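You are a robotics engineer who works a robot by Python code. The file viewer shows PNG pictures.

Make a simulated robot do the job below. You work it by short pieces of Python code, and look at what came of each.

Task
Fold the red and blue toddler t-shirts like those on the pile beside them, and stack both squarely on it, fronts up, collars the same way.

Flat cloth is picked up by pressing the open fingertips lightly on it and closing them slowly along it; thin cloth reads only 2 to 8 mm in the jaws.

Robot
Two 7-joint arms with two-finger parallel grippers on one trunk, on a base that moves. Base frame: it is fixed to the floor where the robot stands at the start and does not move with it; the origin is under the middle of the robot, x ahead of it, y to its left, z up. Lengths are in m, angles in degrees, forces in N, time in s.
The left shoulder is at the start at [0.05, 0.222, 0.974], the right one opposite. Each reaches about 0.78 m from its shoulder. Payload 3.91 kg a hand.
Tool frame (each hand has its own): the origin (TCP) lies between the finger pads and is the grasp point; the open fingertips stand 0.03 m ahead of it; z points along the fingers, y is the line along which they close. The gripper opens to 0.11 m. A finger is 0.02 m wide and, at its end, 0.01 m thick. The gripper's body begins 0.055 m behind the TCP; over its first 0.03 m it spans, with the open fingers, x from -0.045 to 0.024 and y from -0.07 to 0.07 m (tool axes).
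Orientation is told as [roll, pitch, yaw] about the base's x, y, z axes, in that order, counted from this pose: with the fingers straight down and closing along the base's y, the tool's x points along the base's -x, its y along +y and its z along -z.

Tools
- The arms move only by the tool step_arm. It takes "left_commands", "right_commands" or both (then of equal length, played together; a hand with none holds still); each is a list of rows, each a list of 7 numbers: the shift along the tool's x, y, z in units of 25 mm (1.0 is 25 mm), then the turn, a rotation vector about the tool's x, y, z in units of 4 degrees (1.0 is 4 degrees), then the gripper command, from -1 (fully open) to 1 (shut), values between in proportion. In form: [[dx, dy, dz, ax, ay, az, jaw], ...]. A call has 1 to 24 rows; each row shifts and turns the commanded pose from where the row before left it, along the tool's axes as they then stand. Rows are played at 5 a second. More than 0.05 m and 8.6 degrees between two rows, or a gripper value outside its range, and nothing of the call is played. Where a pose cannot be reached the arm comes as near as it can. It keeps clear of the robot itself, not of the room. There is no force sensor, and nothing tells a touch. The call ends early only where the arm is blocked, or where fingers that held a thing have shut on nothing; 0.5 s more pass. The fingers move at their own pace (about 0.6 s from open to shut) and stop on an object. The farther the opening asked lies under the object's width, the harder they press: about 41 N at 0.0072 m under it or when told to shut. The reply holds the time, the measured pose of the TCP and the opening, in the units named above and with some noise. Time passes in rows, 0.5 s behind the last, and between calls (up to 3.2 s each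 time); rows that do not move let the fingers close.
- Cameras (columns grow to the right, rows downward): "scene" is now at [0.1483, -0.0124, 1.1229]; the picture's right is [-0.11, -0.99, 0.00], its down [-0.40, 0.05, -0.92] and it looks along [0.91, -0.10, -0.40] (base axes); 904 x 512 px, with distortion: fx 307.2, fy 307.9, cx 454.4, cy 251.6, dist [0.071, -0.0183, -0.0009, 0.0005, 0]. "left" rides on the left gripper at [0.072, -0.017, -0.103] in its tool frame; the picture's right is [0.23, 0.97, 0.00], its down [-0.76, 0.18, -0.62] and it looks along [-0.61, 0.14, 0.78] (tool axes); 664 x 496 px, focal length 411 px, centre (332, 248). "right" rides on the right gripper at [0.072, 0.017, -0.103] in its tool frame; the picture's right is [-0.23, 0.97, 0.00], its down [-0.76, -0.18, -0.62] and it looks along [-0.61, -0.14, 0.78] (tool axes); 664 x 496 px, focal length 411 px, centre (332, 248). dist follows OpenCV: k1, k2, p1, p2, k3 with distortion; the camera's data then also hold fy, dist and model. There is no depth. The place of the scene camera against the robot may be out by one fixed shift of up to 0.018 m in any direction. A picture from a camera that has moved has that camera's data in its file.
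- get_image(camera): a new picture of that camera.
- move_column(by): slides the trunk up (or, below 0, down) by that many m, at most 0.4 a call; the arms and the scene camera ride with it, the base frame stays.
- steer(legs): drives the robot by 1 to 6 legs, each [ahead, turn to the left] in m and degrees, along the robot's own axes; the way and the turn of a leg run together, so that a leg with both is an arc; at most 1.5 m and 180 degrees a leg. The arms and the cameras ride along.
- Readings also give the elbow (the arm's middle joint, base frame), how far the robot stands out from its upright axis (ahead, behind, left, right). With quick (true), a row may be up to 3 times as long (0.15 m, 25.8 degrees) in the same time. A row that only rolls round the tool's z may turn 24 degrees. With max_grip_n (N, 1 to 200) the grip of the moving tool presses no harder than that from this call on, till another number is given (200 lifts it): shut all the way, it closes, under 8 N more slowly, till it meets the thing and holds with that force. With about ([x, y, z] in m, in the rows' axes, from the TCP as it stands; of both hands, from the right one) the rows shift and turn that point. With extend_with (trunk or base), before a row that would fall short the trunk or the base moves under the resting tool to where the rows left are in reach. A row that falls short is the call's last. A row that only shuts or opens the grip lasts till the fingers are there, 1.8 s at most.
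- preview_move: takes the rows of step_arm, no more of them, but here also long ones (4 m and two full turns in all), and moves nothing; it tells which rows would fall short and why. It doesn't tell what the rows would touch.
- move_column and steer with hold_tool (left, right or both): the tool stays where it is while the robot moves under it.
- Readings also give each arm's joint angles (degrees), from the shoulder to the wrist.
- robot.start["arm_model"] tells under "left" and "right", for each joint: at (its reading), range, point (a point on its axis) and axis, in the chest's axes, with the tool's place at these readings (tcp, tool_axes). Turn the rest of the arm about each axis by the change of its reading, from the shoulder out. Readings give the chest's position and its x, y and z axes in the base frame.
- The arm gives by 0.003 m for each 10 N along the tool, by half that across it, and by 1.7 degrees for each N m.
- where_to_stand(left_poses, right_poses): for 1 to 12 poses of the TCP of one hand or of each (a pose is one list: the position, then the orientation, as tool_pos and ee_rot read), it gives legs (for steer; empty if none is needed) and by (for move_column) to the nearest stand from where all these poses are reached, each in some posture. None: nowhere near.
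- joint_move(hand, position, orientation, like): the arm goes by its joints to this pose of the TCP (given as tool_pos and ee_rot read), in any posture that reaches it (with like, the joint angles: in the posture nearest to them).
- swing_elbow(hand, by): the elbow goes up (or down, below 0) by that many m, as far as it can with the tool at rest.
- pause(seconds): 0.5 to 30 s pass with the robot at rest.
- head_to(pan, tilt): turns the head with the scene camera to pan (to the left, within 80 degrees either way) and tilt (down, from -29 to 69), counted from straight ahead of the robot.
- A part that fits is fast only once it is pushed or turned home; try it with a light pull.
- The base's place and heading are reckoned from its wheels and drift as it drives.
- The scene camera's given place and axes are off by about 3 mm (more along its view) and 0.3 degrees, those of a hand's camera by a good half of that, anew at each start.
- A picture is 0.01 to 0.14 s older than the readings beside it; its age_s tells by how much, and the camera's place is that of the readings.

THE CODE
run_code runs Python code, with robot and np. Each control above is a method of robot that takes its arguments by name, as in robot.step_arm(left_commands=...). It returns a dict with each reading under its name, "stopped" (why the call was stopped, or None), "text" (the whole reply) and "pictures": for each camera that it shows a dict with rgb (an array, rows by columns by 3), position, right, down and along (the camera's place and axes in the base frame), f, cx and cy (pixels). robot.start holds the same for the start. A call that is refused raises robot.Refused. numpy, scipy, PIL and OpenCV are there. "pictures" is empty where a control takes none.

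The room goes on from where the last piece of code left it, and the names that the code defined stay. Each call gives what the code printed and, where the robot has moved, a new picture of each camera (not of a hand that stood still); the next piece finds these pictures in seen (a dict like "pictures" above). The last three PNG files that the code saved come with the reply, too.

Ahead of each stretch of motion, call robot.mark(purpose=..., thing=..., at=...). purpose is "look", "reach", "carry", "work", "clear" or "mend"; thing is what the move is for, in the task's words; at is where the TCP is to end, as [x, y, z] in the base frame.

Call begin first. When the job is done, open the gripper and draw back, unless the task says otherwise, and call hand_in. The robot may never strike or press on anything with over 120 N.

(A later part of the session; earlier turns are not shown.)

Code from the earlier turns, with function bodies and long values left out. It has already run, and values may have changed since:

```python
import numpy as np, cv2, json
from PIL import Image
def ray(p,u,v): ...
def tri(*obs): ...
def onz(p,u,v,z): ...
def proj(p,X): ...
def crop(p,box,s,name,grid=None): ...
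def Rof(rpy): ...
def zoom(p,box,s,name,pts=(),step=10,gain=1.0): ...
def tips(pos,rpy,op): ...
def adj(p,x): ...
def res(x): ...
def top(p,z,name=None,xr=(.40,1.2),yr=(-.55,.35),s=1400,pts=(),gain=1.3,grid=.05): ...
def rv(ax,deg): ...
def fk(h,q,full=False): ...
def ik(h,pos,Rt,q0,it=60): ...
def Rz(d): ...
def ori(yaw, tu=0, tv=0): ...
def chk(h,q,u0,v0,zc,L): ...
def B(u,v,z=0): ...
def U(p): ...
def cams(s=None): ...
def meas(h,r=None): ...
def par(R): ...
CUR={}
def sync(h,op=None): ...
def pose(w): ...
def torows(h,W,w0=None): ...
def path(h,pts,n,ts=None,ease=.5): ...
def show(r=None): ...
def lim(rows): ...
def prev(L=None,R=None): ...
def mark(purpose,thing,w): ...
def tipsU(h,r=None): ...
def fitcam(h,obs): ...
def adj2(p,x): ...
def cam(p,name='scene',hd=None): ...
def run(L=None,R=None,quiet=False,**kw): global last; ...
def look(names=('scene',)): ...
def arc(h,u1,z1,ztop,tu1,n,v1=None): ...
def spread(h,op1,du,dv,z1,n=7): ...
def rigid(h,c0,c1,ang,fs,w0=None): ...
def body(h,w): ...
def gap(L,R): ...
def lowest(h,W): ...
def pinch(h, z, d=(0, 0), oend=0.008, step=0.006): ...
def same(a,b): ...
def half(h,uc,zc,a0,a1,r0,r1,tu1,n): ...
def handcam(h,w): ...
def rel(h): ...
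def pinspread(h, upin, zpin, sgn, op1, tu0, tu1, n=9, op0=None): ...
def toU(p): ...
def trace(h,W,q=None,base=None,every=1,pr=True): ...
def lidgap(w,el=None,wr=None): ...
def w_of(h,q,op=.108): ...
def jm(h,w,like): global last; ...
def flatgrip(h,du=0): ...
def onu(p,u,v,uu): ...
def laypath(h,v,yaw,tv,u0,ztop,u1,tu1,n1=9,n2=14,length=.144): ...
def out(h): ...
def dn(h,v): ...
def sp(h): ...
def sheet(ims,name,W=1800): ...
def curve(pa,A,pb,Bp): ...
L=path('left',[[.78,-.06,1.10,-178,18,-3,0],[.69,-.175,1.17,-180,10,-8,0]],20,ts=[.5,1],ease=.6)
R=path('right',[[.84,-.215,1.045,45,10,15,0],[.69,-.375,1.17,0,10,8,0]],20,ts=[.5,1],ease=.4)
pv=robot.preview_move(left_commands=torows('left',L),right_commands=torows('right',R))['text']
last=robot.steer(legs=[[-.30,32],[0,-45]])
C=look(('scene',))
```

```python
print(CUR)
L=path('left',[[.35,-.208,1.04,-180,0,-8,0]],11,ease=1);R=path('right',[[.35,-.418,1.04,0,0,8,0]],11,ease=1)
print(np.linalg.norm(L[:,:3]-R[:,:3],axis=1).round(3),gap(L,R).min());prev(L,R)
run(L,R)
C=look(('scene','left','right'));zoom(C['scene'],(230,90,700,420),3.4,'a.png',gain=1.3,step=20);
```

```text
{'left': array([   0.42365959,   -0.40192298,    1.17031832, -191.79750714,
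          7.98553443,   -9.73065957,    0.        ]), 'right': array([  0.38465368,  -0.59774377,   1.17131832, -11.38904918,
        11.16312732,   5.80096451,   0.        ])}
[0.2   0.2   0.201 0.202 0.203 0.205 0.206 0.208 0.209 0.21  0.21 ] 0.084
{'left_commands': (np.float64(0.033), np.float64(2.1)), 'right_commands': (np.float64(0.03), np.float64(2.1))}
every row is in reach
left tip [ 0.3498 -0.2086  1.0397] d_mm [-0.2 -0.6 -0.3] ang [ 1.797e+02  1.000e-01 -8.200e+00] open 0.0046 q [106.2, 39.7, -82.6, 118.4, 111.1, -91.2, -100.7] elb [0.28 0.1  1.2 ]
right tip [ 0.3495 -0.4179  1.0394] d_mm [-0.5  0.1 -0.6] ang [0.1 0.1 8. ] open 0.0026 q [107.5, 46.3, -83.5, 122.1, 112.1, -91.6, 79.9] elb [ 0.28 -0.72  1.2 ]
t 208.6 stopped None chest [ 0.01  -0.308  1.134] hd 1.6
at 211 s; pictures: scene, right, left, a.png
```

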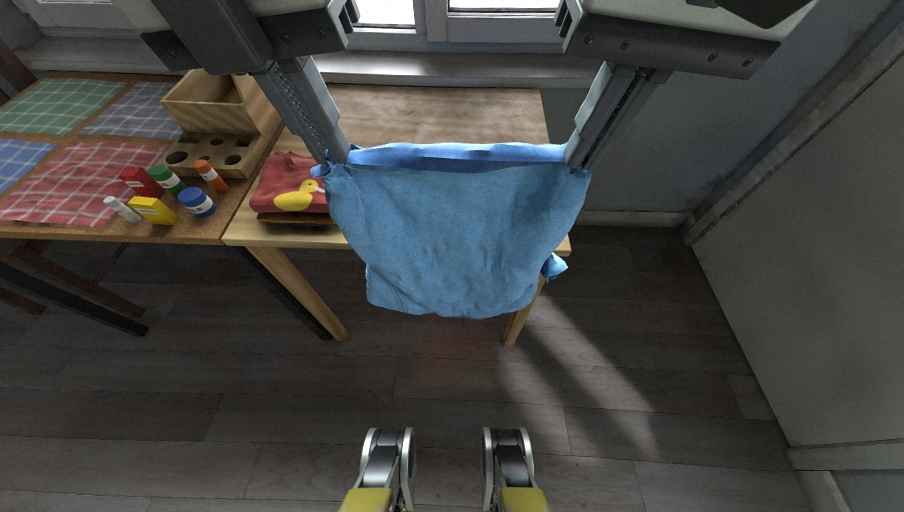

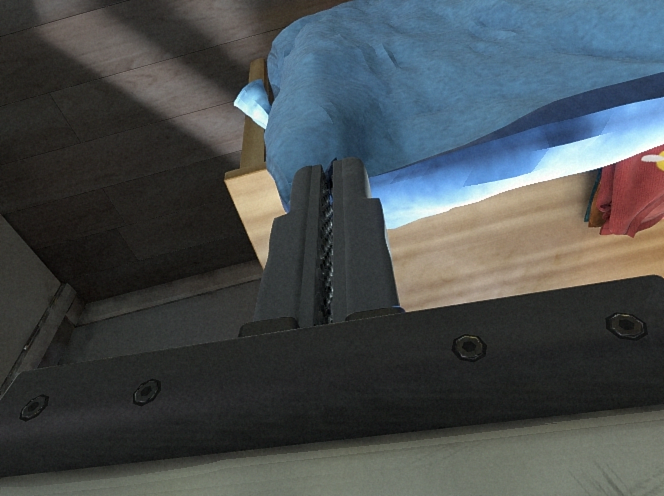

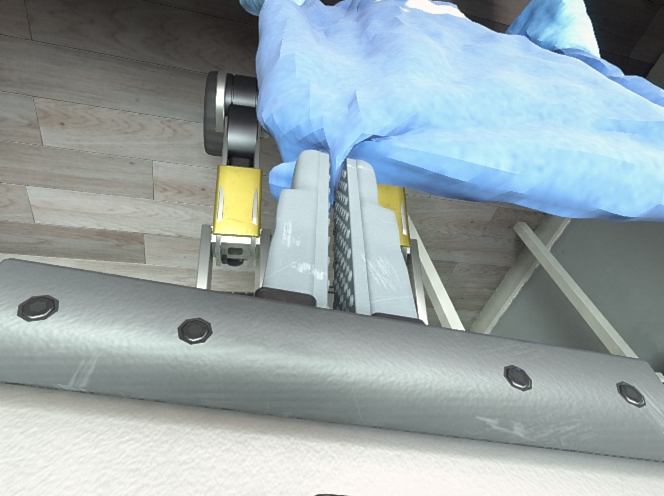

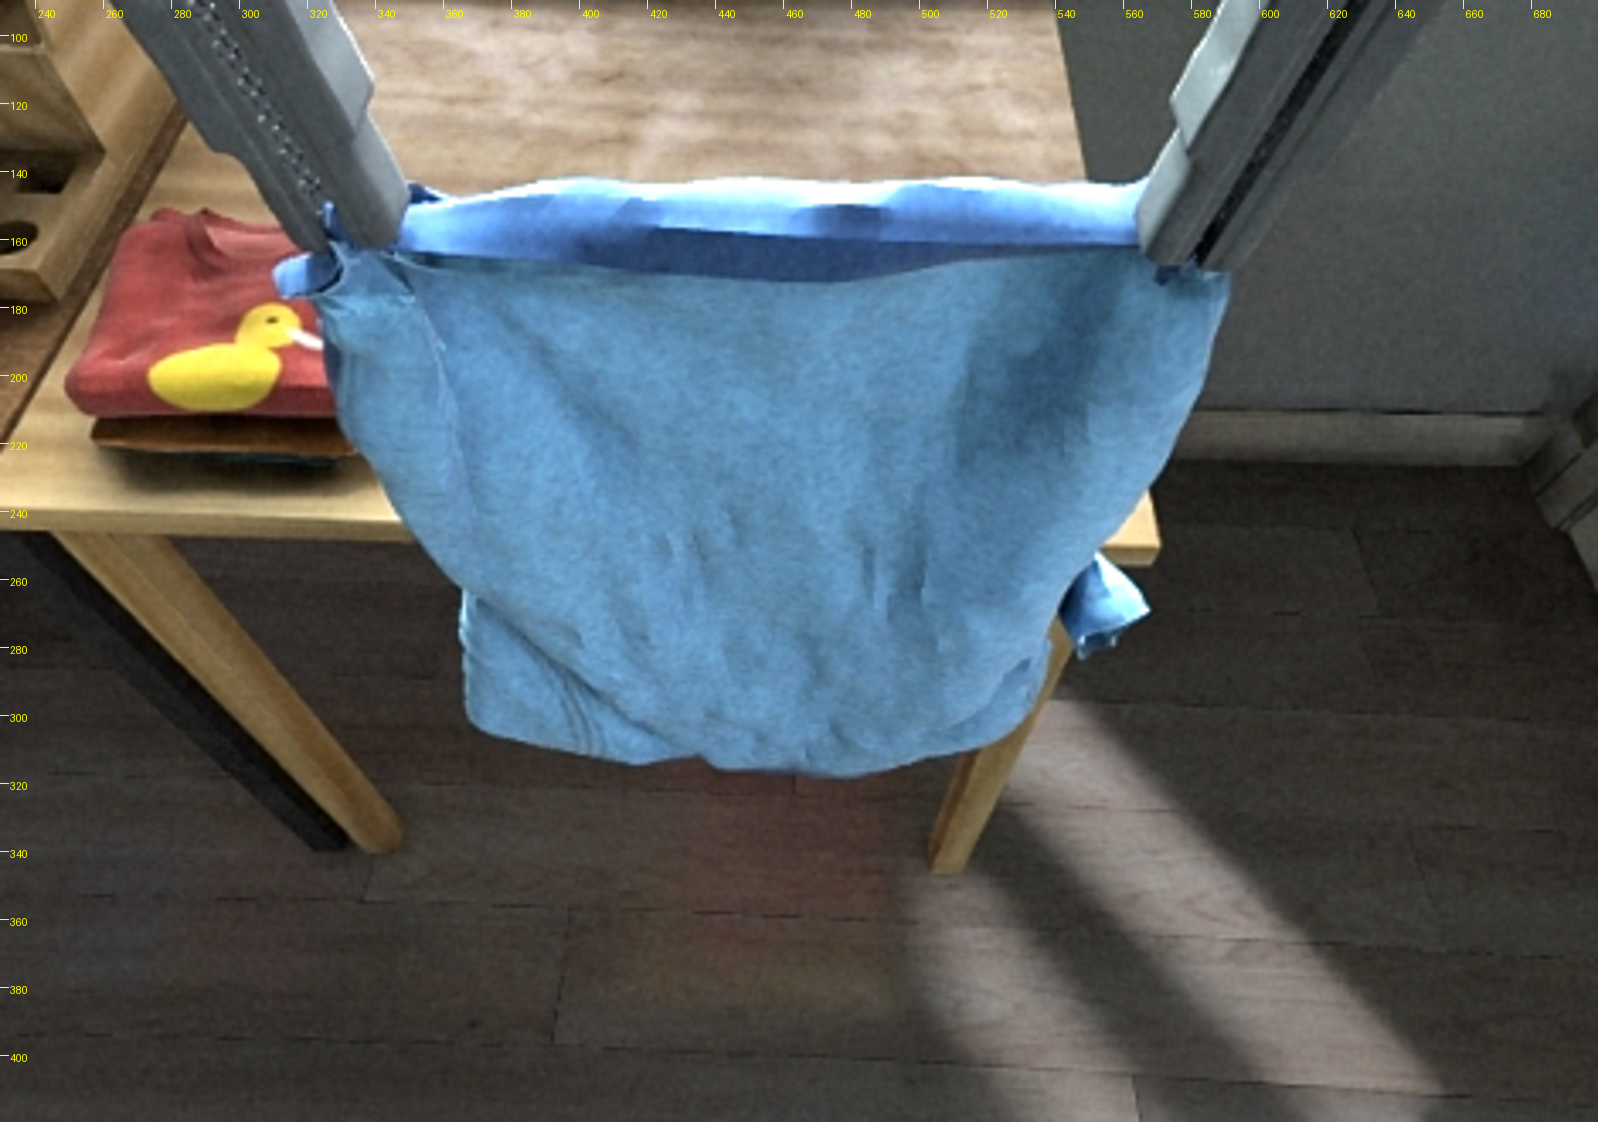

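```python
print(CUR)
show()
```

```text
ray (p, u, v)
tri (*obs)
onz (p, u, v, z)
proj (p, X)
crop (p, box, s, name, grid=None)
Rof (rpy)
zoom (p, box, s, name, pts=(), step=10, gain=1.0)
tips (pos, rpy, op)
least_squares (fun, x0, jac='2-point', bounds=(-inf, inf), method='trf', ftol=1e-08, xtol=1e-08, gtol=1e-08, x_scale=None, loss='linear', f_scale=1.0, diff_step=None, tr_solver=None, tr_options=None, jac_sparsity=None, max_nfev=None, verbose=0, args=(), kwargs=None, callback=None, workers=None)
adj (p, x)
res (x)
top (p, z, name=None, xr=(0.4, 1.2), yr=(-0.55, 0.35), s=1400, pts=(), gain=1.3, grid=0.05)
rv (ax, deg)
fk (h, q, full=False)
ik (h, pos, Rt, q0, it=60)
Rz (d)
ori (yaw, tu=0, tv=0)
chk (h, q, u0, v0, zc, L)
B (u, v, z=0)
U (p)
cam (p, name='scene', hd=None)
cams (s=None)
meas (h, r=None)
par (R)
sync (h, op=None)
pose (w)
torows (h, W, w0=None)
show (r=None)
lim (rows)
prev (L=None, R=None)
run (L=None, R=None, quiet=False, **kw)
mark (purpose, thing, w)
tipsU (h, r=None)
fitcam (h, obs)
adj2 (p, x)
pinch (h, z, d=(0, 0), oend=0.008, step=0.006)
look (names=('scene',))
arc (h, u1, z1, ztop, tu1, n, v1=None)
spread (h, op1, du, dv, z1, n=7)
rigid (h, c0, c1, ang, fs, w0=None)
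body (h, w)
gap (L, R)
lowest (h, W)
same (a, b)
half (h, uc, zc, a0, a1, r0, r1, tu1, n)
handcam (h, w)
rel (h)
pinspread (h, upin, zpin, sgn, op1, tu0, tu1, n=9, op0=None)
toU (p)
trace (h, W, q=None, base=None, every=1, pr=True)
lidgap (w, el=None, wr=None)
w_of (h, q, op=0.108)
jm (h, w, like)
flatgrip (h, du=0)
onu (p, u, v, uu)
laypath (h, v, yaw, tv, u0, ztop, u1, tu1, n1=9, n2=14, length=0.144)
out (h)
dn (h, v)
sp (h)
sheet (ims, name, W=1800)
curve (pa, A, pb, Bp)
{'left': array([   0.35 ,   -0.208,    1.04 , -180.   ,    0.   ,   -8.   ,
          0.   ]), 'right': array([ 0.35 , -0.418,  1.04 ,  0.   ,  0.   ,  8.   ,  0.   ])}
left tip [ 0.3498 -0.2086  1.0397] d_mm [-0.2 -0.6 -0.3] ang [ 1.797e+02  1.000e-01 -8.200e+00] open 0.0046 q [106.2, 39.7, -82.6, 118.4, 111.1, -91.2, -100.7] elb [0.28 0.1  1.2 ]
right tip [ 0.3495 -0.4179  1.0394] d_mm [-0.5  0.1 -0.6] ang [0.1 0.1 8. ] open 0.0026 q [107.5, 46.3, -83.5, 122.1, 112.1, -91.6, 79.9] elb [ 0.28 -0.72  1.2 ]
t 208.6 stopped None chest [ 0.01  -0.308  1.134] hd 1.6
at 211 s; pictures: none, as the robot has not moved
```

```python
C=look(('scene','left','right'))
for k in C: Image.fromarray(C[k]['rgb']).save(k+'_now.png')
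print({k:(np.round(C[k]['position'],3),np.round(C[k]['along'],2)) for k in C})
print(last['text'])
```

```text
{'scene': (array([ 0.137, -0.32 ,  1.217]), array([ 0.56,  0.02, -0.83])), 'left': (array([ 0.421, -0.176,  1.166]), array([-0.61, -0.25, -0.76])), 'right': (array([ 0.276, -0.419,  1.169]), array([ 0.61, -0.03, -0.79]))}
time_s: 208.6
left_tool_pos: [0.3748, -0.1537, 1.0694]
left_ee_rot: [8.2, 0.1, -172.3]
left_opening: 0.0046
left_joint angles: [106.2, 39.7, -82.6, 118.4, 111.1, -91.2, -100.7]
left_elbow: [0.263, 0.136, 1.204]
right_tool_pos: [0.4048, -0.3693, 1.0691]
right_ee_rot: [8.0, -0.1, 8.1]
right_opening: 0.0026
right_joint angles: [107.5, 46.3, -83.5, 122.1, 112.1, -91.6, 79.9]
right_elbow: [0.379, -0.677, 1.203]
left joints allow a turn about the tool's z of: [70.0, -310.0]
right joints allow a turn about the tool's z of: [120.0, -260.0]
trunk travel left (down, up): [-0.376, 0.106]
robot x, y, heading: [0.0497, -0.304, 9.6]
stands out: [0.44, 0.29, 0.46, 0.48]
chest position: [0.0525, -0.3033, 1.1344]
chest axes: [[0.9857, 0.1684, 0.0], [-0.1684, 0.9857, 0.0001], [0.0, -0.0001, 1.0]]
head pan, tilt: [0.0, 56.1]
at 211 s; pictures: scene_now.png, left_now.png, right_now.png
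```

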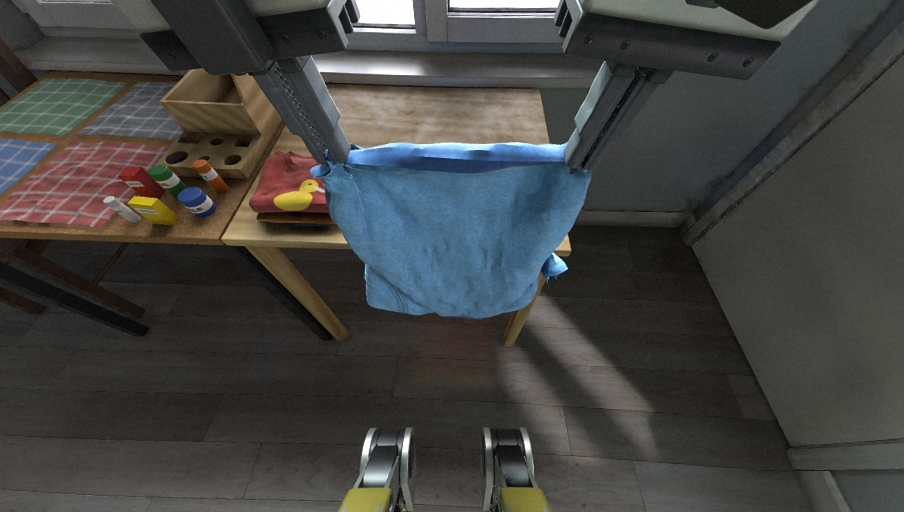

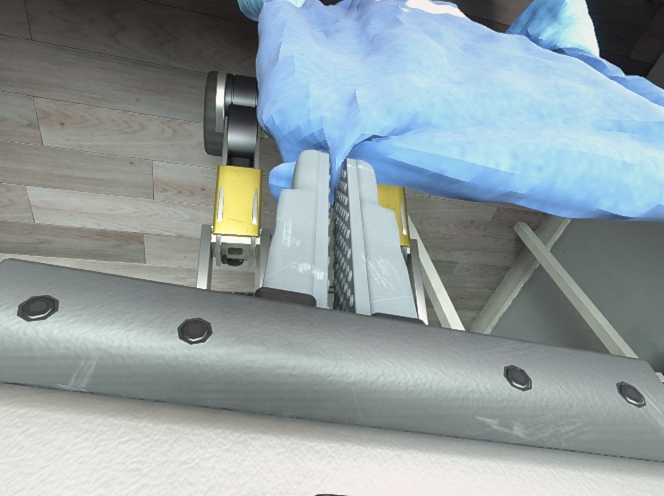

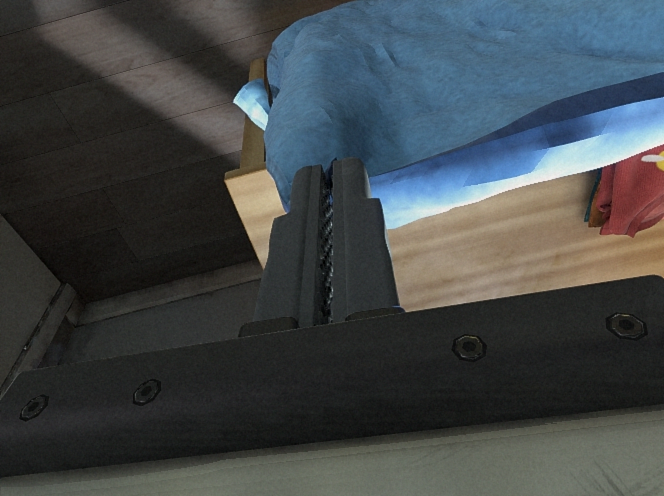

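```python
s=C['scene']
for px in [(368,304),(366,265),(440,316),(480,318),(530,303),(545,272),(568,268),(335,222),(580,210)]:
    print(px,onu(s,*px,.33),onu(s,*px,.36),onu(s,*px,.40))
zoom(s,(300,130,620,340),4,'z1.png',step=20,gain=1.3)
# reach check
for h,v in(('left',-.228),('right',-.438)):
    w=CUR[h]
    W=[[.35,v,.88,w[3],0,w[5],0],[.45,v,.80,w[3],0,w[5],0],[.47,v,.76,w[3],0,w[5],0]]
    o=trace(h,W,base=(.01,-.308,.975,1.6))
    W=[[.77,v,.76,w[3],0,w[5],0],[.83,v,.745,w[3],-5,w[5],0],[.88,v,.725,w[3],-8,w[5],0]]
    trace(h,W,q=o[-1][0],base=(.32,-.308,.975,0))
```

```text
(368, 304) [ 0.33   -0.181   0.7816] [ 0.36   -0.1594  0.714 ] [ 0.4    -0.1307  0.624 ]
(366, 265) [ 0.33   -0.2055  0.8962] [ 0.36   -0.1877  0.8465] [ 0.4    -0.164   0.7801]
(440, 316) [ 0.33   -0.2892  0.741 ] [ 0.36   -0.2844  0.6671] [ 0.4    -0.278   0.5686]
(480, 318) [ 0.33   -0.3547  0.7373] [ 0.36   -0.3601  0.6629] [ 0.4    -0.3673  0.5636]
(530, 303) [ 0.33   -0.4235  0.8003] [ 0.36   -0.4395  0.7357] [ 0.4    -0.4609  0.6495]
(545, 272) [ 0.33   -0.4238  0.89  ] [ 0.36   -0.4399  0.8393] [ 0.4    -0.4614  0.7716]
(568, 268) [ 0.33   -0.4481  0.9007] [ 0.36   -0.4679  0.8516] [ 0.4    -0.4944  0.7862]
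(335, 222) [ 0.33   -0.1945  0.9775] [ 0.36   -0.175   0.9404] [ 0.4    -0.1491  0.8908]
(580, 210) [ 0.33   -0.4282  1.0024] [ 0.36   -0.445   0.9691] [ 0.4    -0.4674  0.9247]
l [   0.35    -0.228    0.88  -180.       0.      -8.   ] [110.  36. -87. 117. 113. -88. -99.] e 0.000 0.0 elb [0.29 0.08 1.06]
l [   0.45    -0.228    0.8   -180.       0.      -8.   ] [  99.   31.  -93.   98.  101.  -83. -115.] e 0.000 0.0 elb [0.31 0.06 1.02]
l [   0.47    -0.228    0.76  -180.       0.      -8.   ] [  94.   29.  -94.   93.   97.  -80. -118.] e 0.000 0.0 elb [0.32 0.05 0.99]
l [   0.77    -0.228    0.76  -180.       0.      -8.   ] [  93.   32.  -94.   98.   96.  -80. -115.] e 0.000 0.0 elb [0.63 0.06 0.99]
l [   0.83    -0.228    0.745 -180.      -5.      -8.   ] [  90.   23.  -93.   74.  100.  -85. -130.] e 0.000 0.0 elb [0.65 0.01 0.97]
l [   0.88    -0.228    0.725 -180.      -8.      -8.   ] [  87.   11.  -91.   47.  100.  -89. -144.] e 0.000 0.0 elb [ 0.67 -0.05  0.96]
r [ 0.35  -0.438  0.88   0.     0.     8.   ] [112.  50. -88. 123. 114. -90.  76.] e 0.000 0.0 elb [ 0.26 -0.74  1.05]
r [ 0.45  -0.438  0.8    0.     0.     8.   ] [100.  44. -95. 104. 101. -83.  62.] e 0.000 0.0 elb [ 0.3  -0.71  1.01]
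r [ 0.47  -0.438  0.76   0.     0.     8.   ] [ 94.  42. -95. 100.  97. -80.  59.] e 0.000 0.0 elb [ 0.31 -0.71  0.99]
r [ 0.77  -0.438  0.76   0.     0.     8.   ] [ 94.  40. -94. 101.  96. -81.  60.] e 0.000 0.0 elb [ 0.61 -0.71  0.99]
r [ 0.83  -0.438  0.745  0.    -5.     8.   ] [ 91.  30. -94.  77. 101. -84.  46.] e 0.000 0.0 elb [ 0.64 -0.66  0.98]
r [ 0.88  -0.438  0.725  0.    -8.     8.   ] [ 88.  19. -93.  51. 102. -88.  33.] e 0.000 0.0 elb [ 0.66 -0.61  0.96]
at 211 s; pictures: z1.png
```

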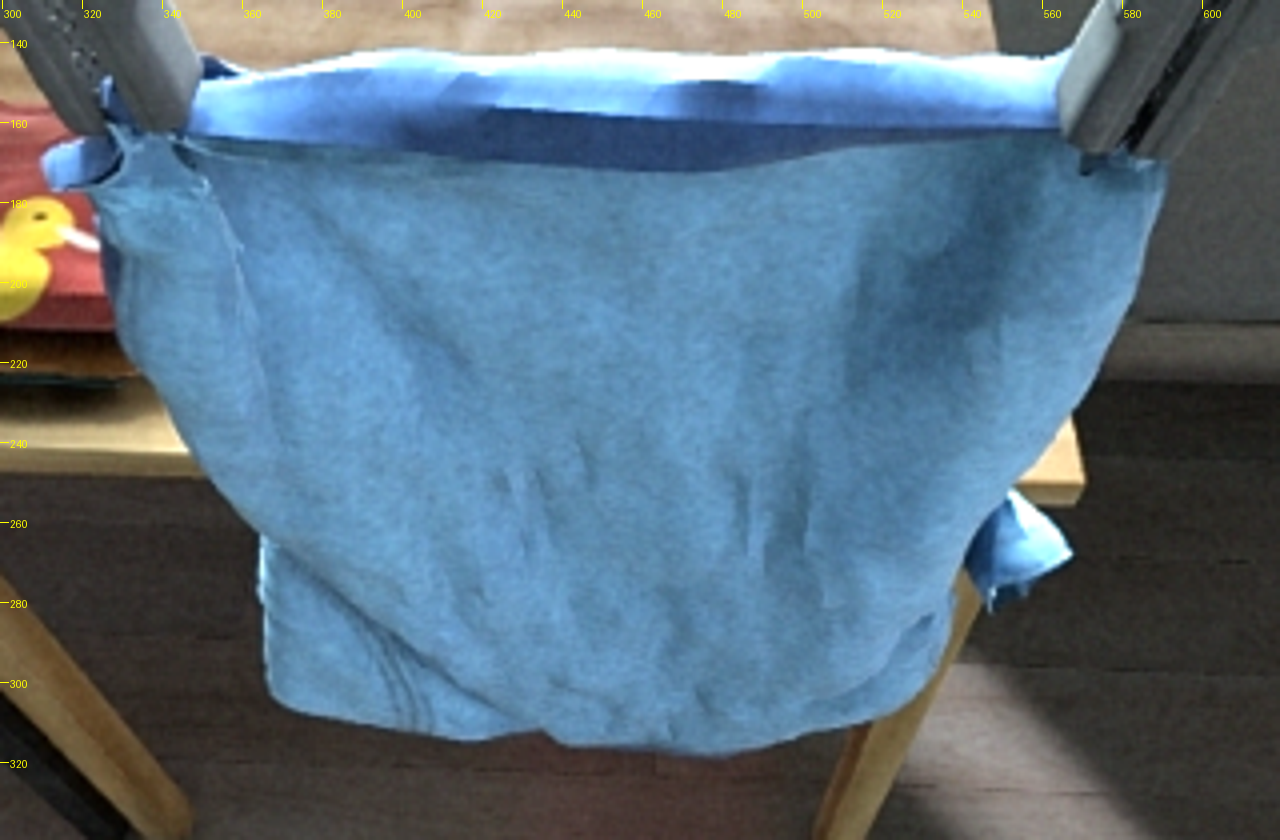

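```python
print('wall',onz(s,690,240,0),onz(s,790,450,0))
mark('carry','blue t-shirt: draw it over the table edge, front down',[.74,-.443,.765,0,0,8,0])
last=robot.move_column(by=-.16);sync('left');sync('right');show()
L=path('left',[[.43,-.222,.765,-180,0,-8,0]],6,ease=.6);R=path('right',[[.43,-.432,.765,0,0,8,0]],6,ease=.6)
print(lim(torows('left',L)),lim(torows('right',R)))
run(L,R)
C=look();Image.fromarray(C['scene']['rgb']).save('s0.png')
```

```text
wall [ 1.0525 -1.401   0.    ] [ 0.2263 -1.3802  0.    ]
left tip [ 0.3502 -0.2089  0.8807] d_mm [0. 0. 0.] ang [ 1.797e+02  1.000e-01 -8.200e+00] open 0.0046 q [107.5, 39.7, -83.8, 118.2, 111.8, -90.6, -101.1] elb [0.28 0.1  1.05]
right tip [ 0.3499 -0.4179  0.8799] d_mm [0. 0. 0.] ang [0.1 0.1 8. ] open 0.0026 q [107.7, 46.3, -83.5, 121.9, 112.2, -91.7, 79.8] elb [ 0.28 -0.72  1.04]
t 213.7 stopped None chest [ 0.01  -0.308  0.974] hd 1.6
(np.float64(0.03), np.float64(0.1)) (np.float64(0.03), np.float64(0.0))
left tip [ 0.4299 -0.2215  0.7639] d_mm [-0.1  0.5 -1.1] ang [-1.798e+02 -1.000e-01 -7.800e+00] open 0.0048 q [94.2, 33.2, -93.7, 104.0, 96.0, -80.5, -111.2] elb [0.31 0.07 0.99]
right tip [ 0.4299 -0.4327  0.7644] d_mm [-0.1 -0.7 -0.6] ang [0.1 0.1 8. ] open 0.0026 q [93.0, 45.3, -92.1, 109.9, 95.2, -82.0, 65.9] elb [ 0.3  -0.72  0.98]
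t 215.7 stopped None chest [ 0.01  -0.308  0.974] hd 1.6
at 217 s; pictures: scene, right, left, s0.png
```

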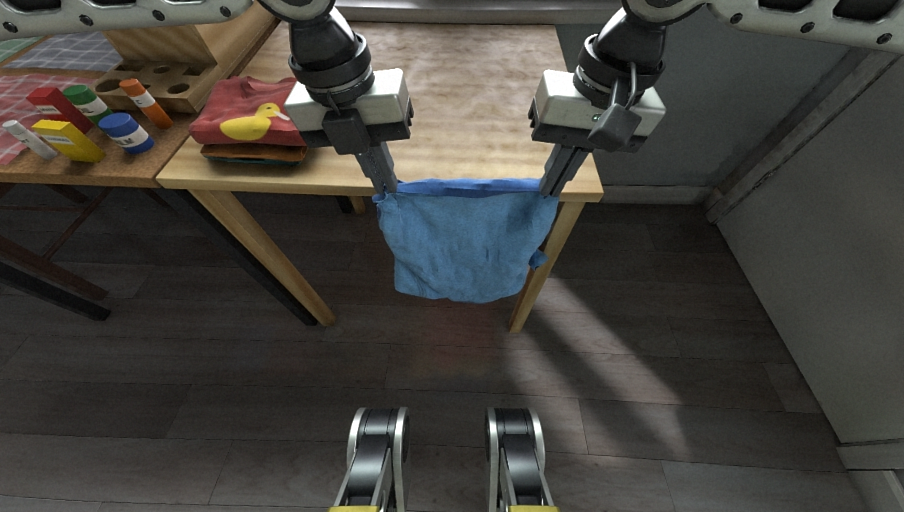

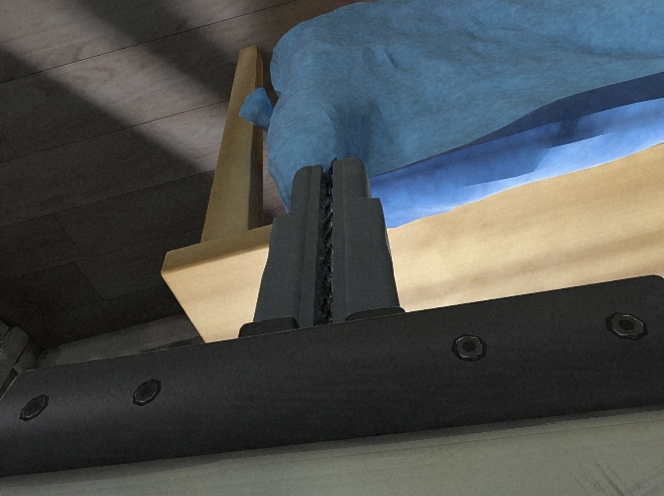

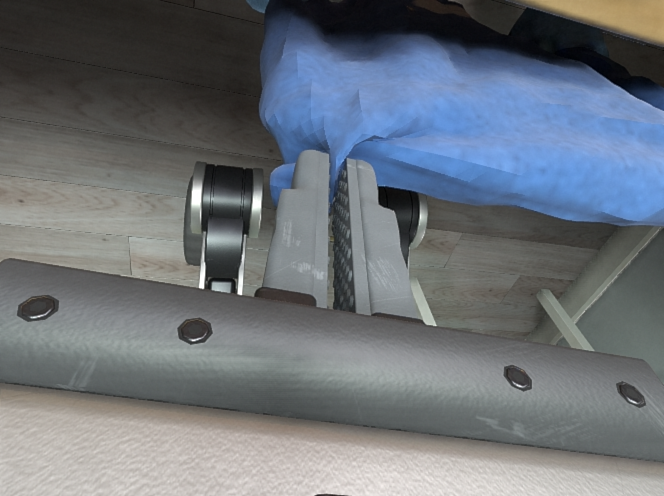

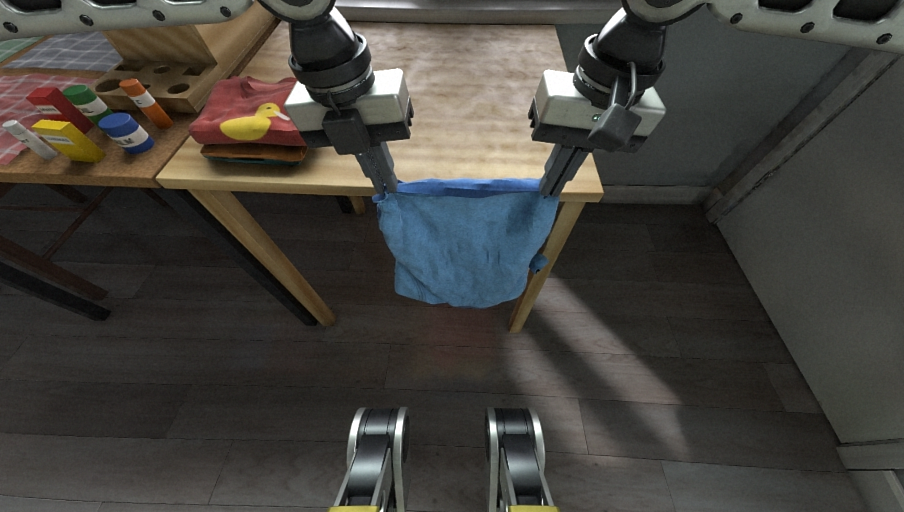

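```python
s=C['scene']
print([onz(s,*p,.12) for p in[(546,450),(530,410),(348,450),(560,510)]],onz(s,515,332,0))
wl=onz(s,546,450,.12);leg=onz(s,515,332,0)
print(wl[1]-leg[1])
if wl[1]-leg[1]>.05:
    last=robot.steer(legs=[[.30,-1.6]]);print(last['text'].split('\n')[0]);sync('left');sync('right');show()
```

```text
[array([ 0.1744, -0.5459,  0.12  ]), array([ 0.2606, -0.5166,  0.12  ]), array([ 0.1599, -0.0489,  0.12  ]), array([ 0.0637, -0.5604,  0.12  ])] [ 0.5152 -0.5177  0.    ]
-0.028200000000000003
at 217 s; pictures: none, as the robot has not moved
```

```python
Cn=cams();s=C['scene'];l=Cn['left']
s_hi=dict(s);s_hi['position']=s['position']+[0,0,.16];s_hi['rgb']=np.array(Image.open('scene_now.png'))
sheet([zoom(s,(320,390,580,512),3.4,None,step=20,gain=1.5),zoom(s_hi,(320,390,580,512),3.4,None,step=20,gain=1.5)],'z1.png')
zoom(l,(160,130,460,310),4,'z2.png',step=20,gain=1.4)
zoom(s,(480,170,640,350),5,'z3.png',step=20,gain=1.6)
print(robot.start['text'][:1500])
```

```text
time_s: 0.0
left_tool_pos: [0.4481, 0.1255, 0.9924]
left_ee_rot: [0.1, 0.1, 0.0]
left_opening: 0.11
left_joint angles: [127.3, 28.3, -104.5, 84.7, 122.0, -97.5, 54.3]
left_elbow: [0.269, 0.346, 1.135]
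right_tool_pos: [0.3339, -0.2253, 0.9724]
right_ee_rot: [0.2, 0.0, 0.0]
right_opening: 0.11
right_joint angles: [142.6, 55.6, -112.9, 116.9, -55.1, 96.9, -122.4]
right_elbow: [0.168, -0.457, 1.116]
trunk travel left (down, up): [-0.216, 0.266]
robot x, y, heading: [-0.0029, -0.0032, 0.1]
stands out: [0.5, 0.29, 0.42, 0.52]
chest position: [-0.0, -0.0, 0.9745]
chest axes: [[1.0, 0.0, 0.0], [0.0, 1.0, 0.0], [0.0, 0.0, 1.0]]
head pan, tilt: [-6.6, 23.5]
at 217 s; pictures: z1.png, z2.png, z3.png
```

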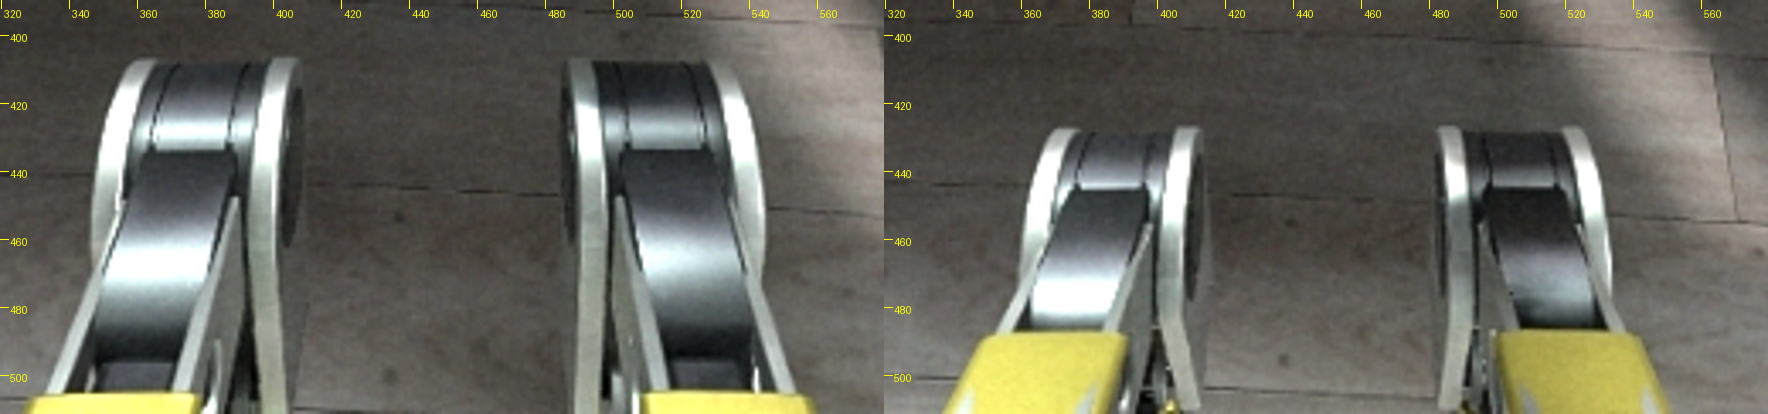

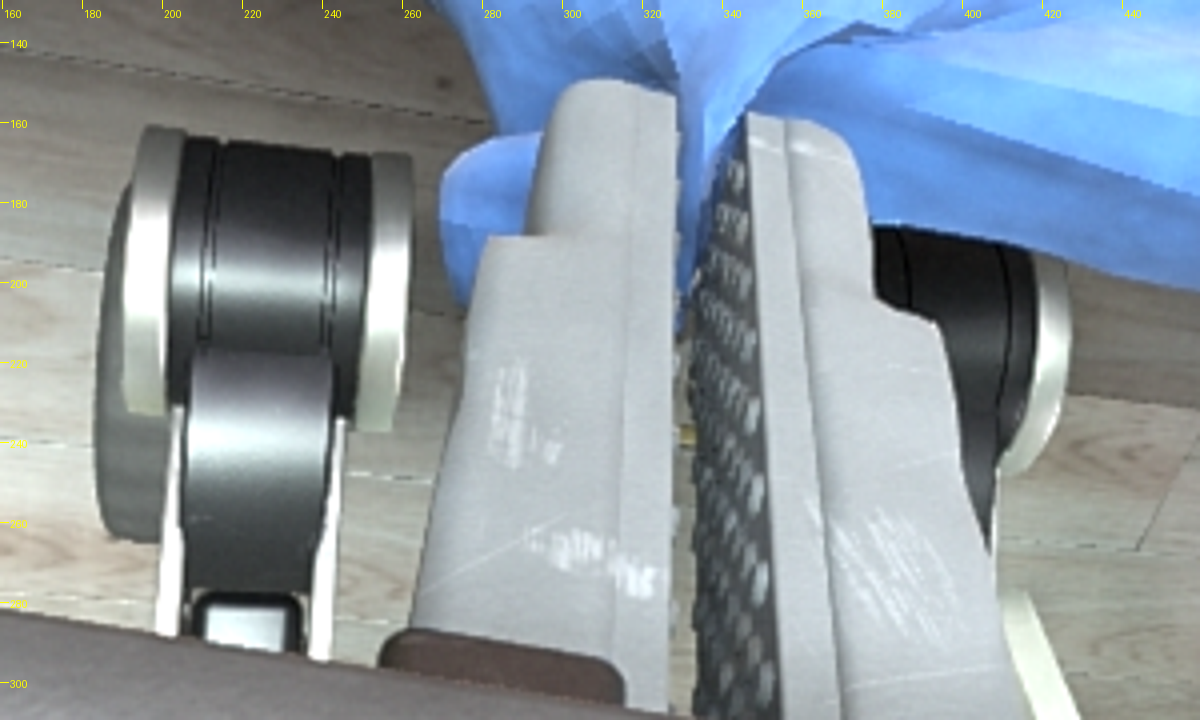

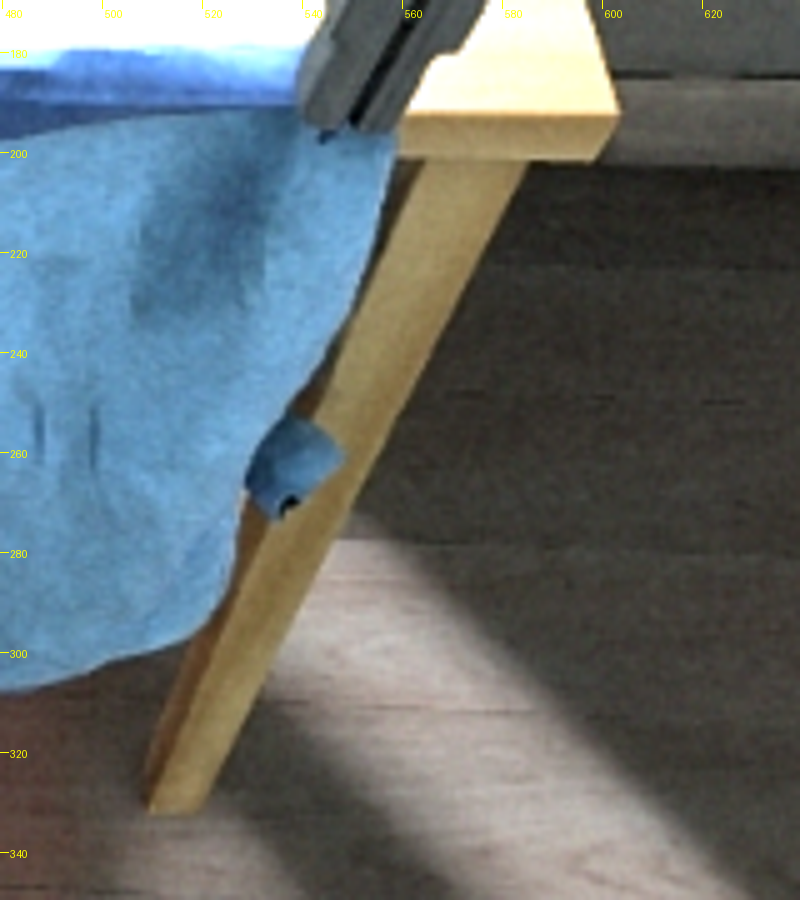

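```python
a=tri((s,361.5,434),(l,207,217));b=tri((s,388,434),(l,242,219));print(a,b)
zk=a[0][2]
print('knee',[onz(s,*p,zk-.02) for p in[(544,455),(530,408),(347,455)]])
print('wheel L',onz(l,183,225,.08),onz(l,187,263,.1),onz(l,190,178,.06))
print('leg',onz(s,509.5,332,0),onz(s,520,332,0),onu(s,565,202,.52),onu(s,585,202,.52))
print('left leg',onz(s,325,325,0),onz(s,336,322,0))
```

```text
(array([ 0.1739, -0.1604,  0.4455]), [0.0, 0.0]) (array([ 0.1748, -0.2044,  0.4428]), [0.0, 0.0])
knee [array([ 0.1551, -0.4679,  0.4255]), array([ 0.2234, -0.4529,  0.4255]), array([ 0.1454, -0.1373,  0.4255])]
wheel L [-0.1247 -0.0844  0.08  ] [-0.2259 -0.0973  0.1   ] [-0.0072 -0.0954  0.06  ]
leg [ 0.5145 -0.4986  0.    ] [ 0.5158 -0.5351  0.    ] [ 0.52  -0.502  0.651] [ 0.52   -0.536   0.6516]
left leg [0.5231 0.1524 0.    ] [0.5347 0.1168 0.    ]
at 217 s; pictures: none, as the robot has not moved
```

```python
last=robot.steer(legs=[[.29,-1.6]]);print(last['text'].split('\n')[0]);sync('left');sync('right');show()
```

```text
time_s: 225.5
left tip [ 0.704  -0.2257  0.7641] d_mm [0. 0. 0.] ang [178.8  -0.2  -7.8] open 0.0046 q [94.3, 33.1, -93.7, 104.1, 96.0, -80.5, -111.0] elb [0.59 0.07 0.99]
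right tip [ 0.699  -0.4356  0.7649] d_mm [0. 0. 0.] ang [-1.3  0.3  8. ] open 0.0026 q [93.1, 45.2, -92.0, 109.9, 95.2, -82.0, 66.1] elb [ 0.56 -0.72  0.98]
t 225.5 stopped stopped in leg 1: the robot was blocked (the scanner: something stands in the base's way); the commanded pose is now the measured one chest [ 0.282 -0.301  0.974] hd 0.5
at 226 s; pictures: scene, right, left
```

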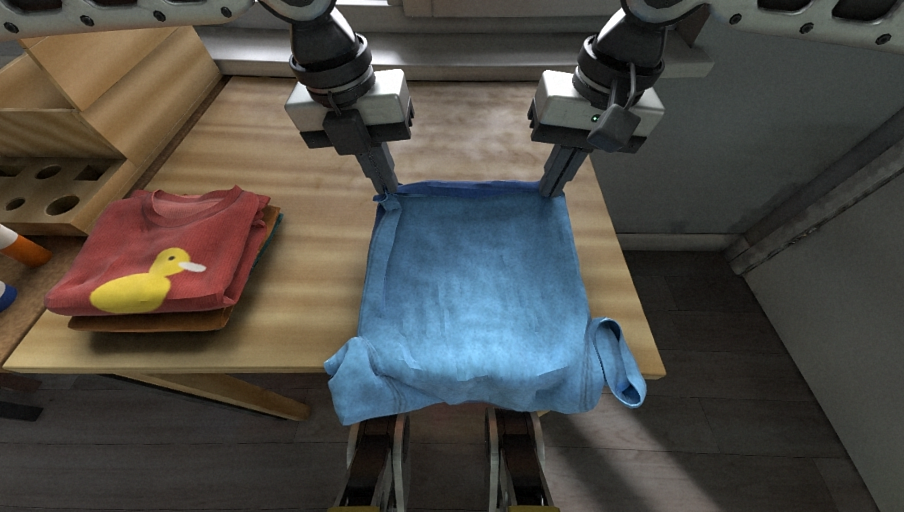

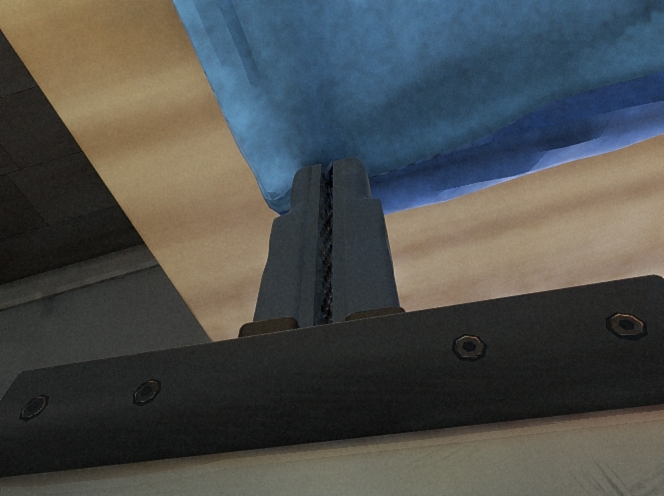

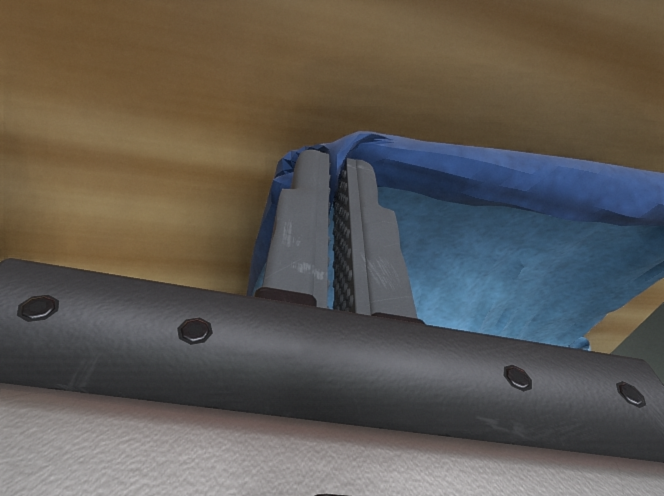

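```python
C=look();s=C['scene']
top(s,.705,'t1.png',xr=(.40,.95),yr=(-.60,.15),s=1700,gain=1.1)
zoom(s,(300,280,680,440),4,'z1.png',step=20,gain=1.0)
print(onu(s,470,402,.485),onu(s,345,424,.48),onu(s,585,412,.48))
for h,v in(('left',-.229),('right',-.439)):
    w=CUR[h]
    W=[[.80,v,.75,round(w[3]/180)*180,0,w[5],0],[.865,v,.735,round(w[3]/180)*180,0,w[5],0],[.885,v,.725,round(w[3]/180)*180,3,w[5],0]]
    trace(h,W)
print(CUR)
```

```text
[ 0.485  -0.3386  0.5318] [ 0.48   -0.0745  0.2753] [ 0.48   -0.5251  0.4897]
l [   0.8     -0.229    0.75  -180.       0.      -7.798] [  91.   23.  -93.   76.   96.  -82. -127.] e 0.000 0.0 elb [0.61 0.02 0.98]
l [   0.865   -0.229    0.735 -180.       0.      -7.798] [  88.   11.  -90.   49.   95.  -83. -143.] e 0.000 0.0 elb [ 0.63 -0.04  0.96]
l [   0.885   -0.229    0.725 -180.       3.      -7.798] [  86.    9.  -89.   44.   92.  -81. -146.] e 0.000 0.0 elb [ 0.63 -0.05  0.95]
r [ 0.8   -0.439  0.75   0.     0.     7.996] [ 91.  34. -92.  82.  96. -82.  48.] e 0.000 0.0 elb [ 0.59 -0.67  0.98]
r [ 0.865 -0.439  0.735  0.     0.     7.996] [ 88.  23. -91.  57.  96. -83.  34.] e 0.000 0.0 elb [ 0.62 -0.62  0.96]
r [ 0.885 -0.439  0.725  0.     3.     7.996] [ 87.  21. -90.  52.  93. -81.  32.] e 0.000 0.0 elb [ 0.62 -0.61  0.96]
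{'left': array([ 7.04019383e-01, -2.25720079e-01,  7.64077565e-01, -1.81211203e+02,
       -1.64367085e-01, -7.79827869e+00,  0.00000000e+00]), 'right': array([ 0.69904715, -0.43557482,  0.764892  , -1.31276209,  0.28265976,
        7.99565868,  0.        ])}
at 226 s; pictures: t1.png, z1.png
```

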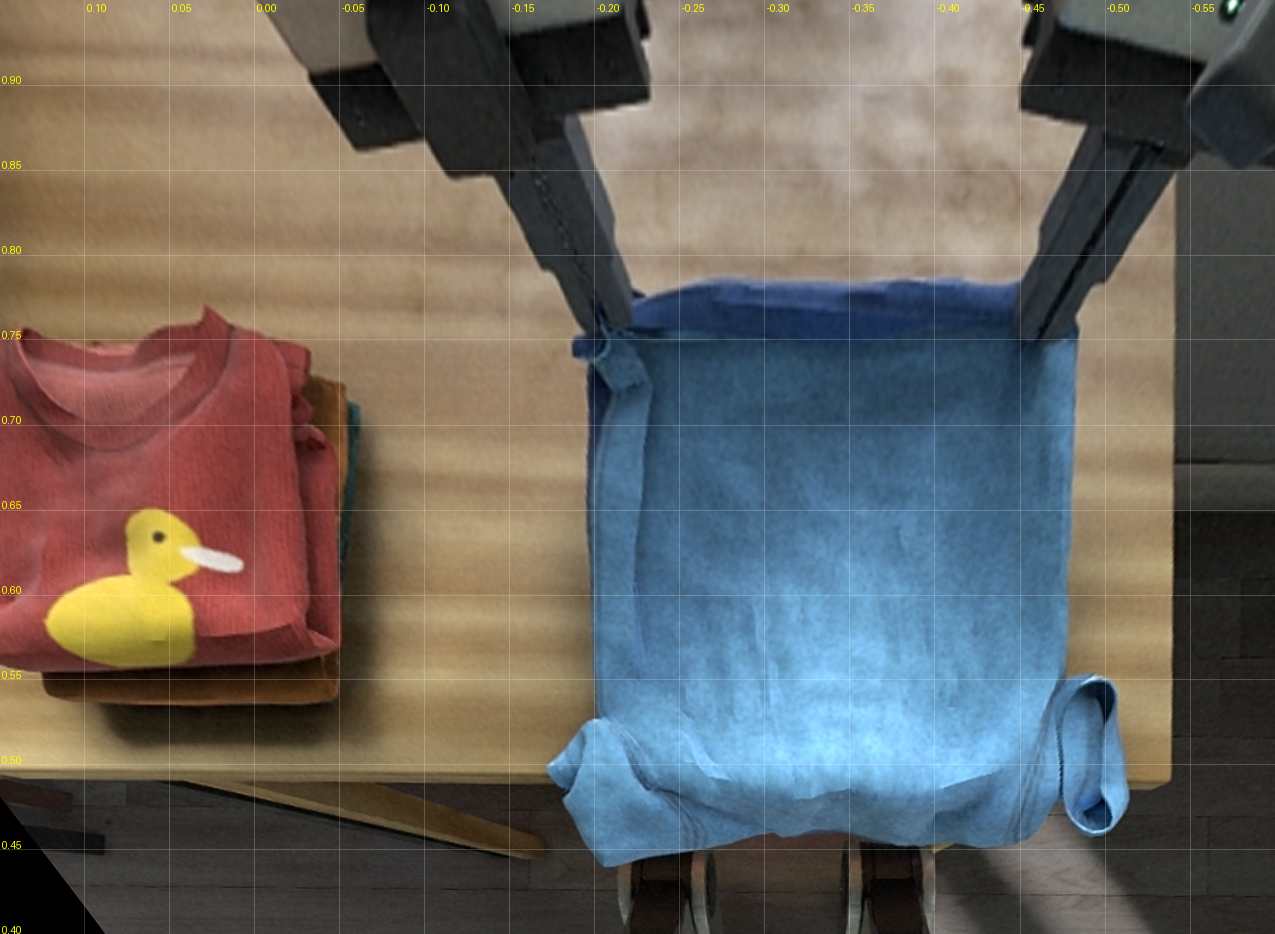

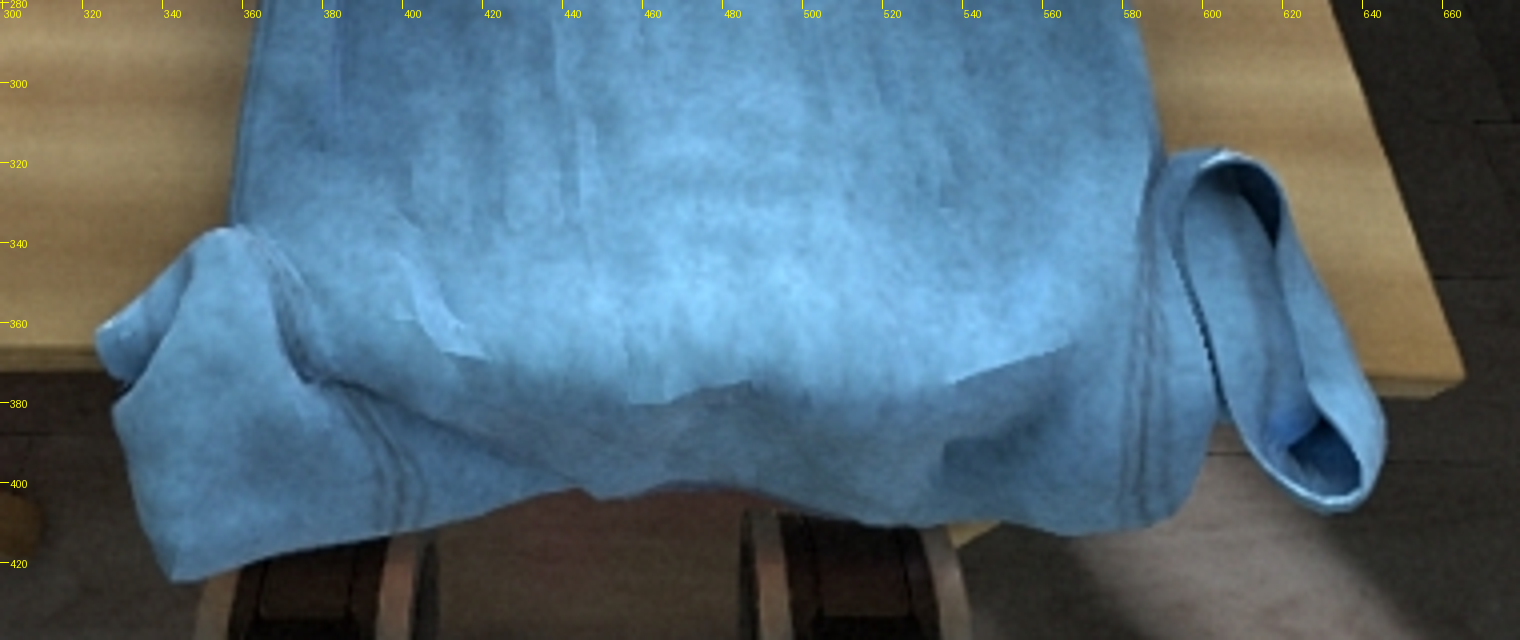

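```python
L=path('left',[[.80,-.222,.745,-180,0,-8,0],[.862,-.220,.730,-180,0,-8,0]],10,ease=.7);R=path('right',[[.80,-.432,.745,0,0,8,0],[.862,-.430,.730,0,0,8,0]],10,ease=.7)
mark('carry','blue t-shirt: lay it front down on the table',R[-1])
prev(L,R)
run(L,R)
C=look();s=C['scene']
top(s,.705,'t1.png',xr=(.42,.97),yr=(-.62,.05),s=1800,gain=1.1)
```

```text
{'left_commands': (np.float64(0.022), np.float64(0.3)), 'right_commands': (np.float64(0.022), np.float64(0.3))}
every row is in reach
left tip [ 0.8616 -0.2206  0.7301] d_mm [-0.4 -0.6  0.1] ang [179.7  -0.3  -8. ] open 0.0046 q [88.4, 13.3, -92.8, 51.9, 97.3, -81.9, -142.7] elb [ 0.63 -0.03  0.96]
right tip [ 0.8612 -0.4298  0.7295] d_mm [-0.8  0.2 -0.5] ang [-0.2 -0.2  8.2] open 0.0026 q [87.7, 21.9, -91.2, 57.5, 96.1, -82.4, 35.6] elb [ 0.62 -0.61  0.96]
t 228.0 stopped None chest [ 0.282 -0.301  0.974] hd 0.5
at 228 s; pictures: scene, right, left, t1.png
```

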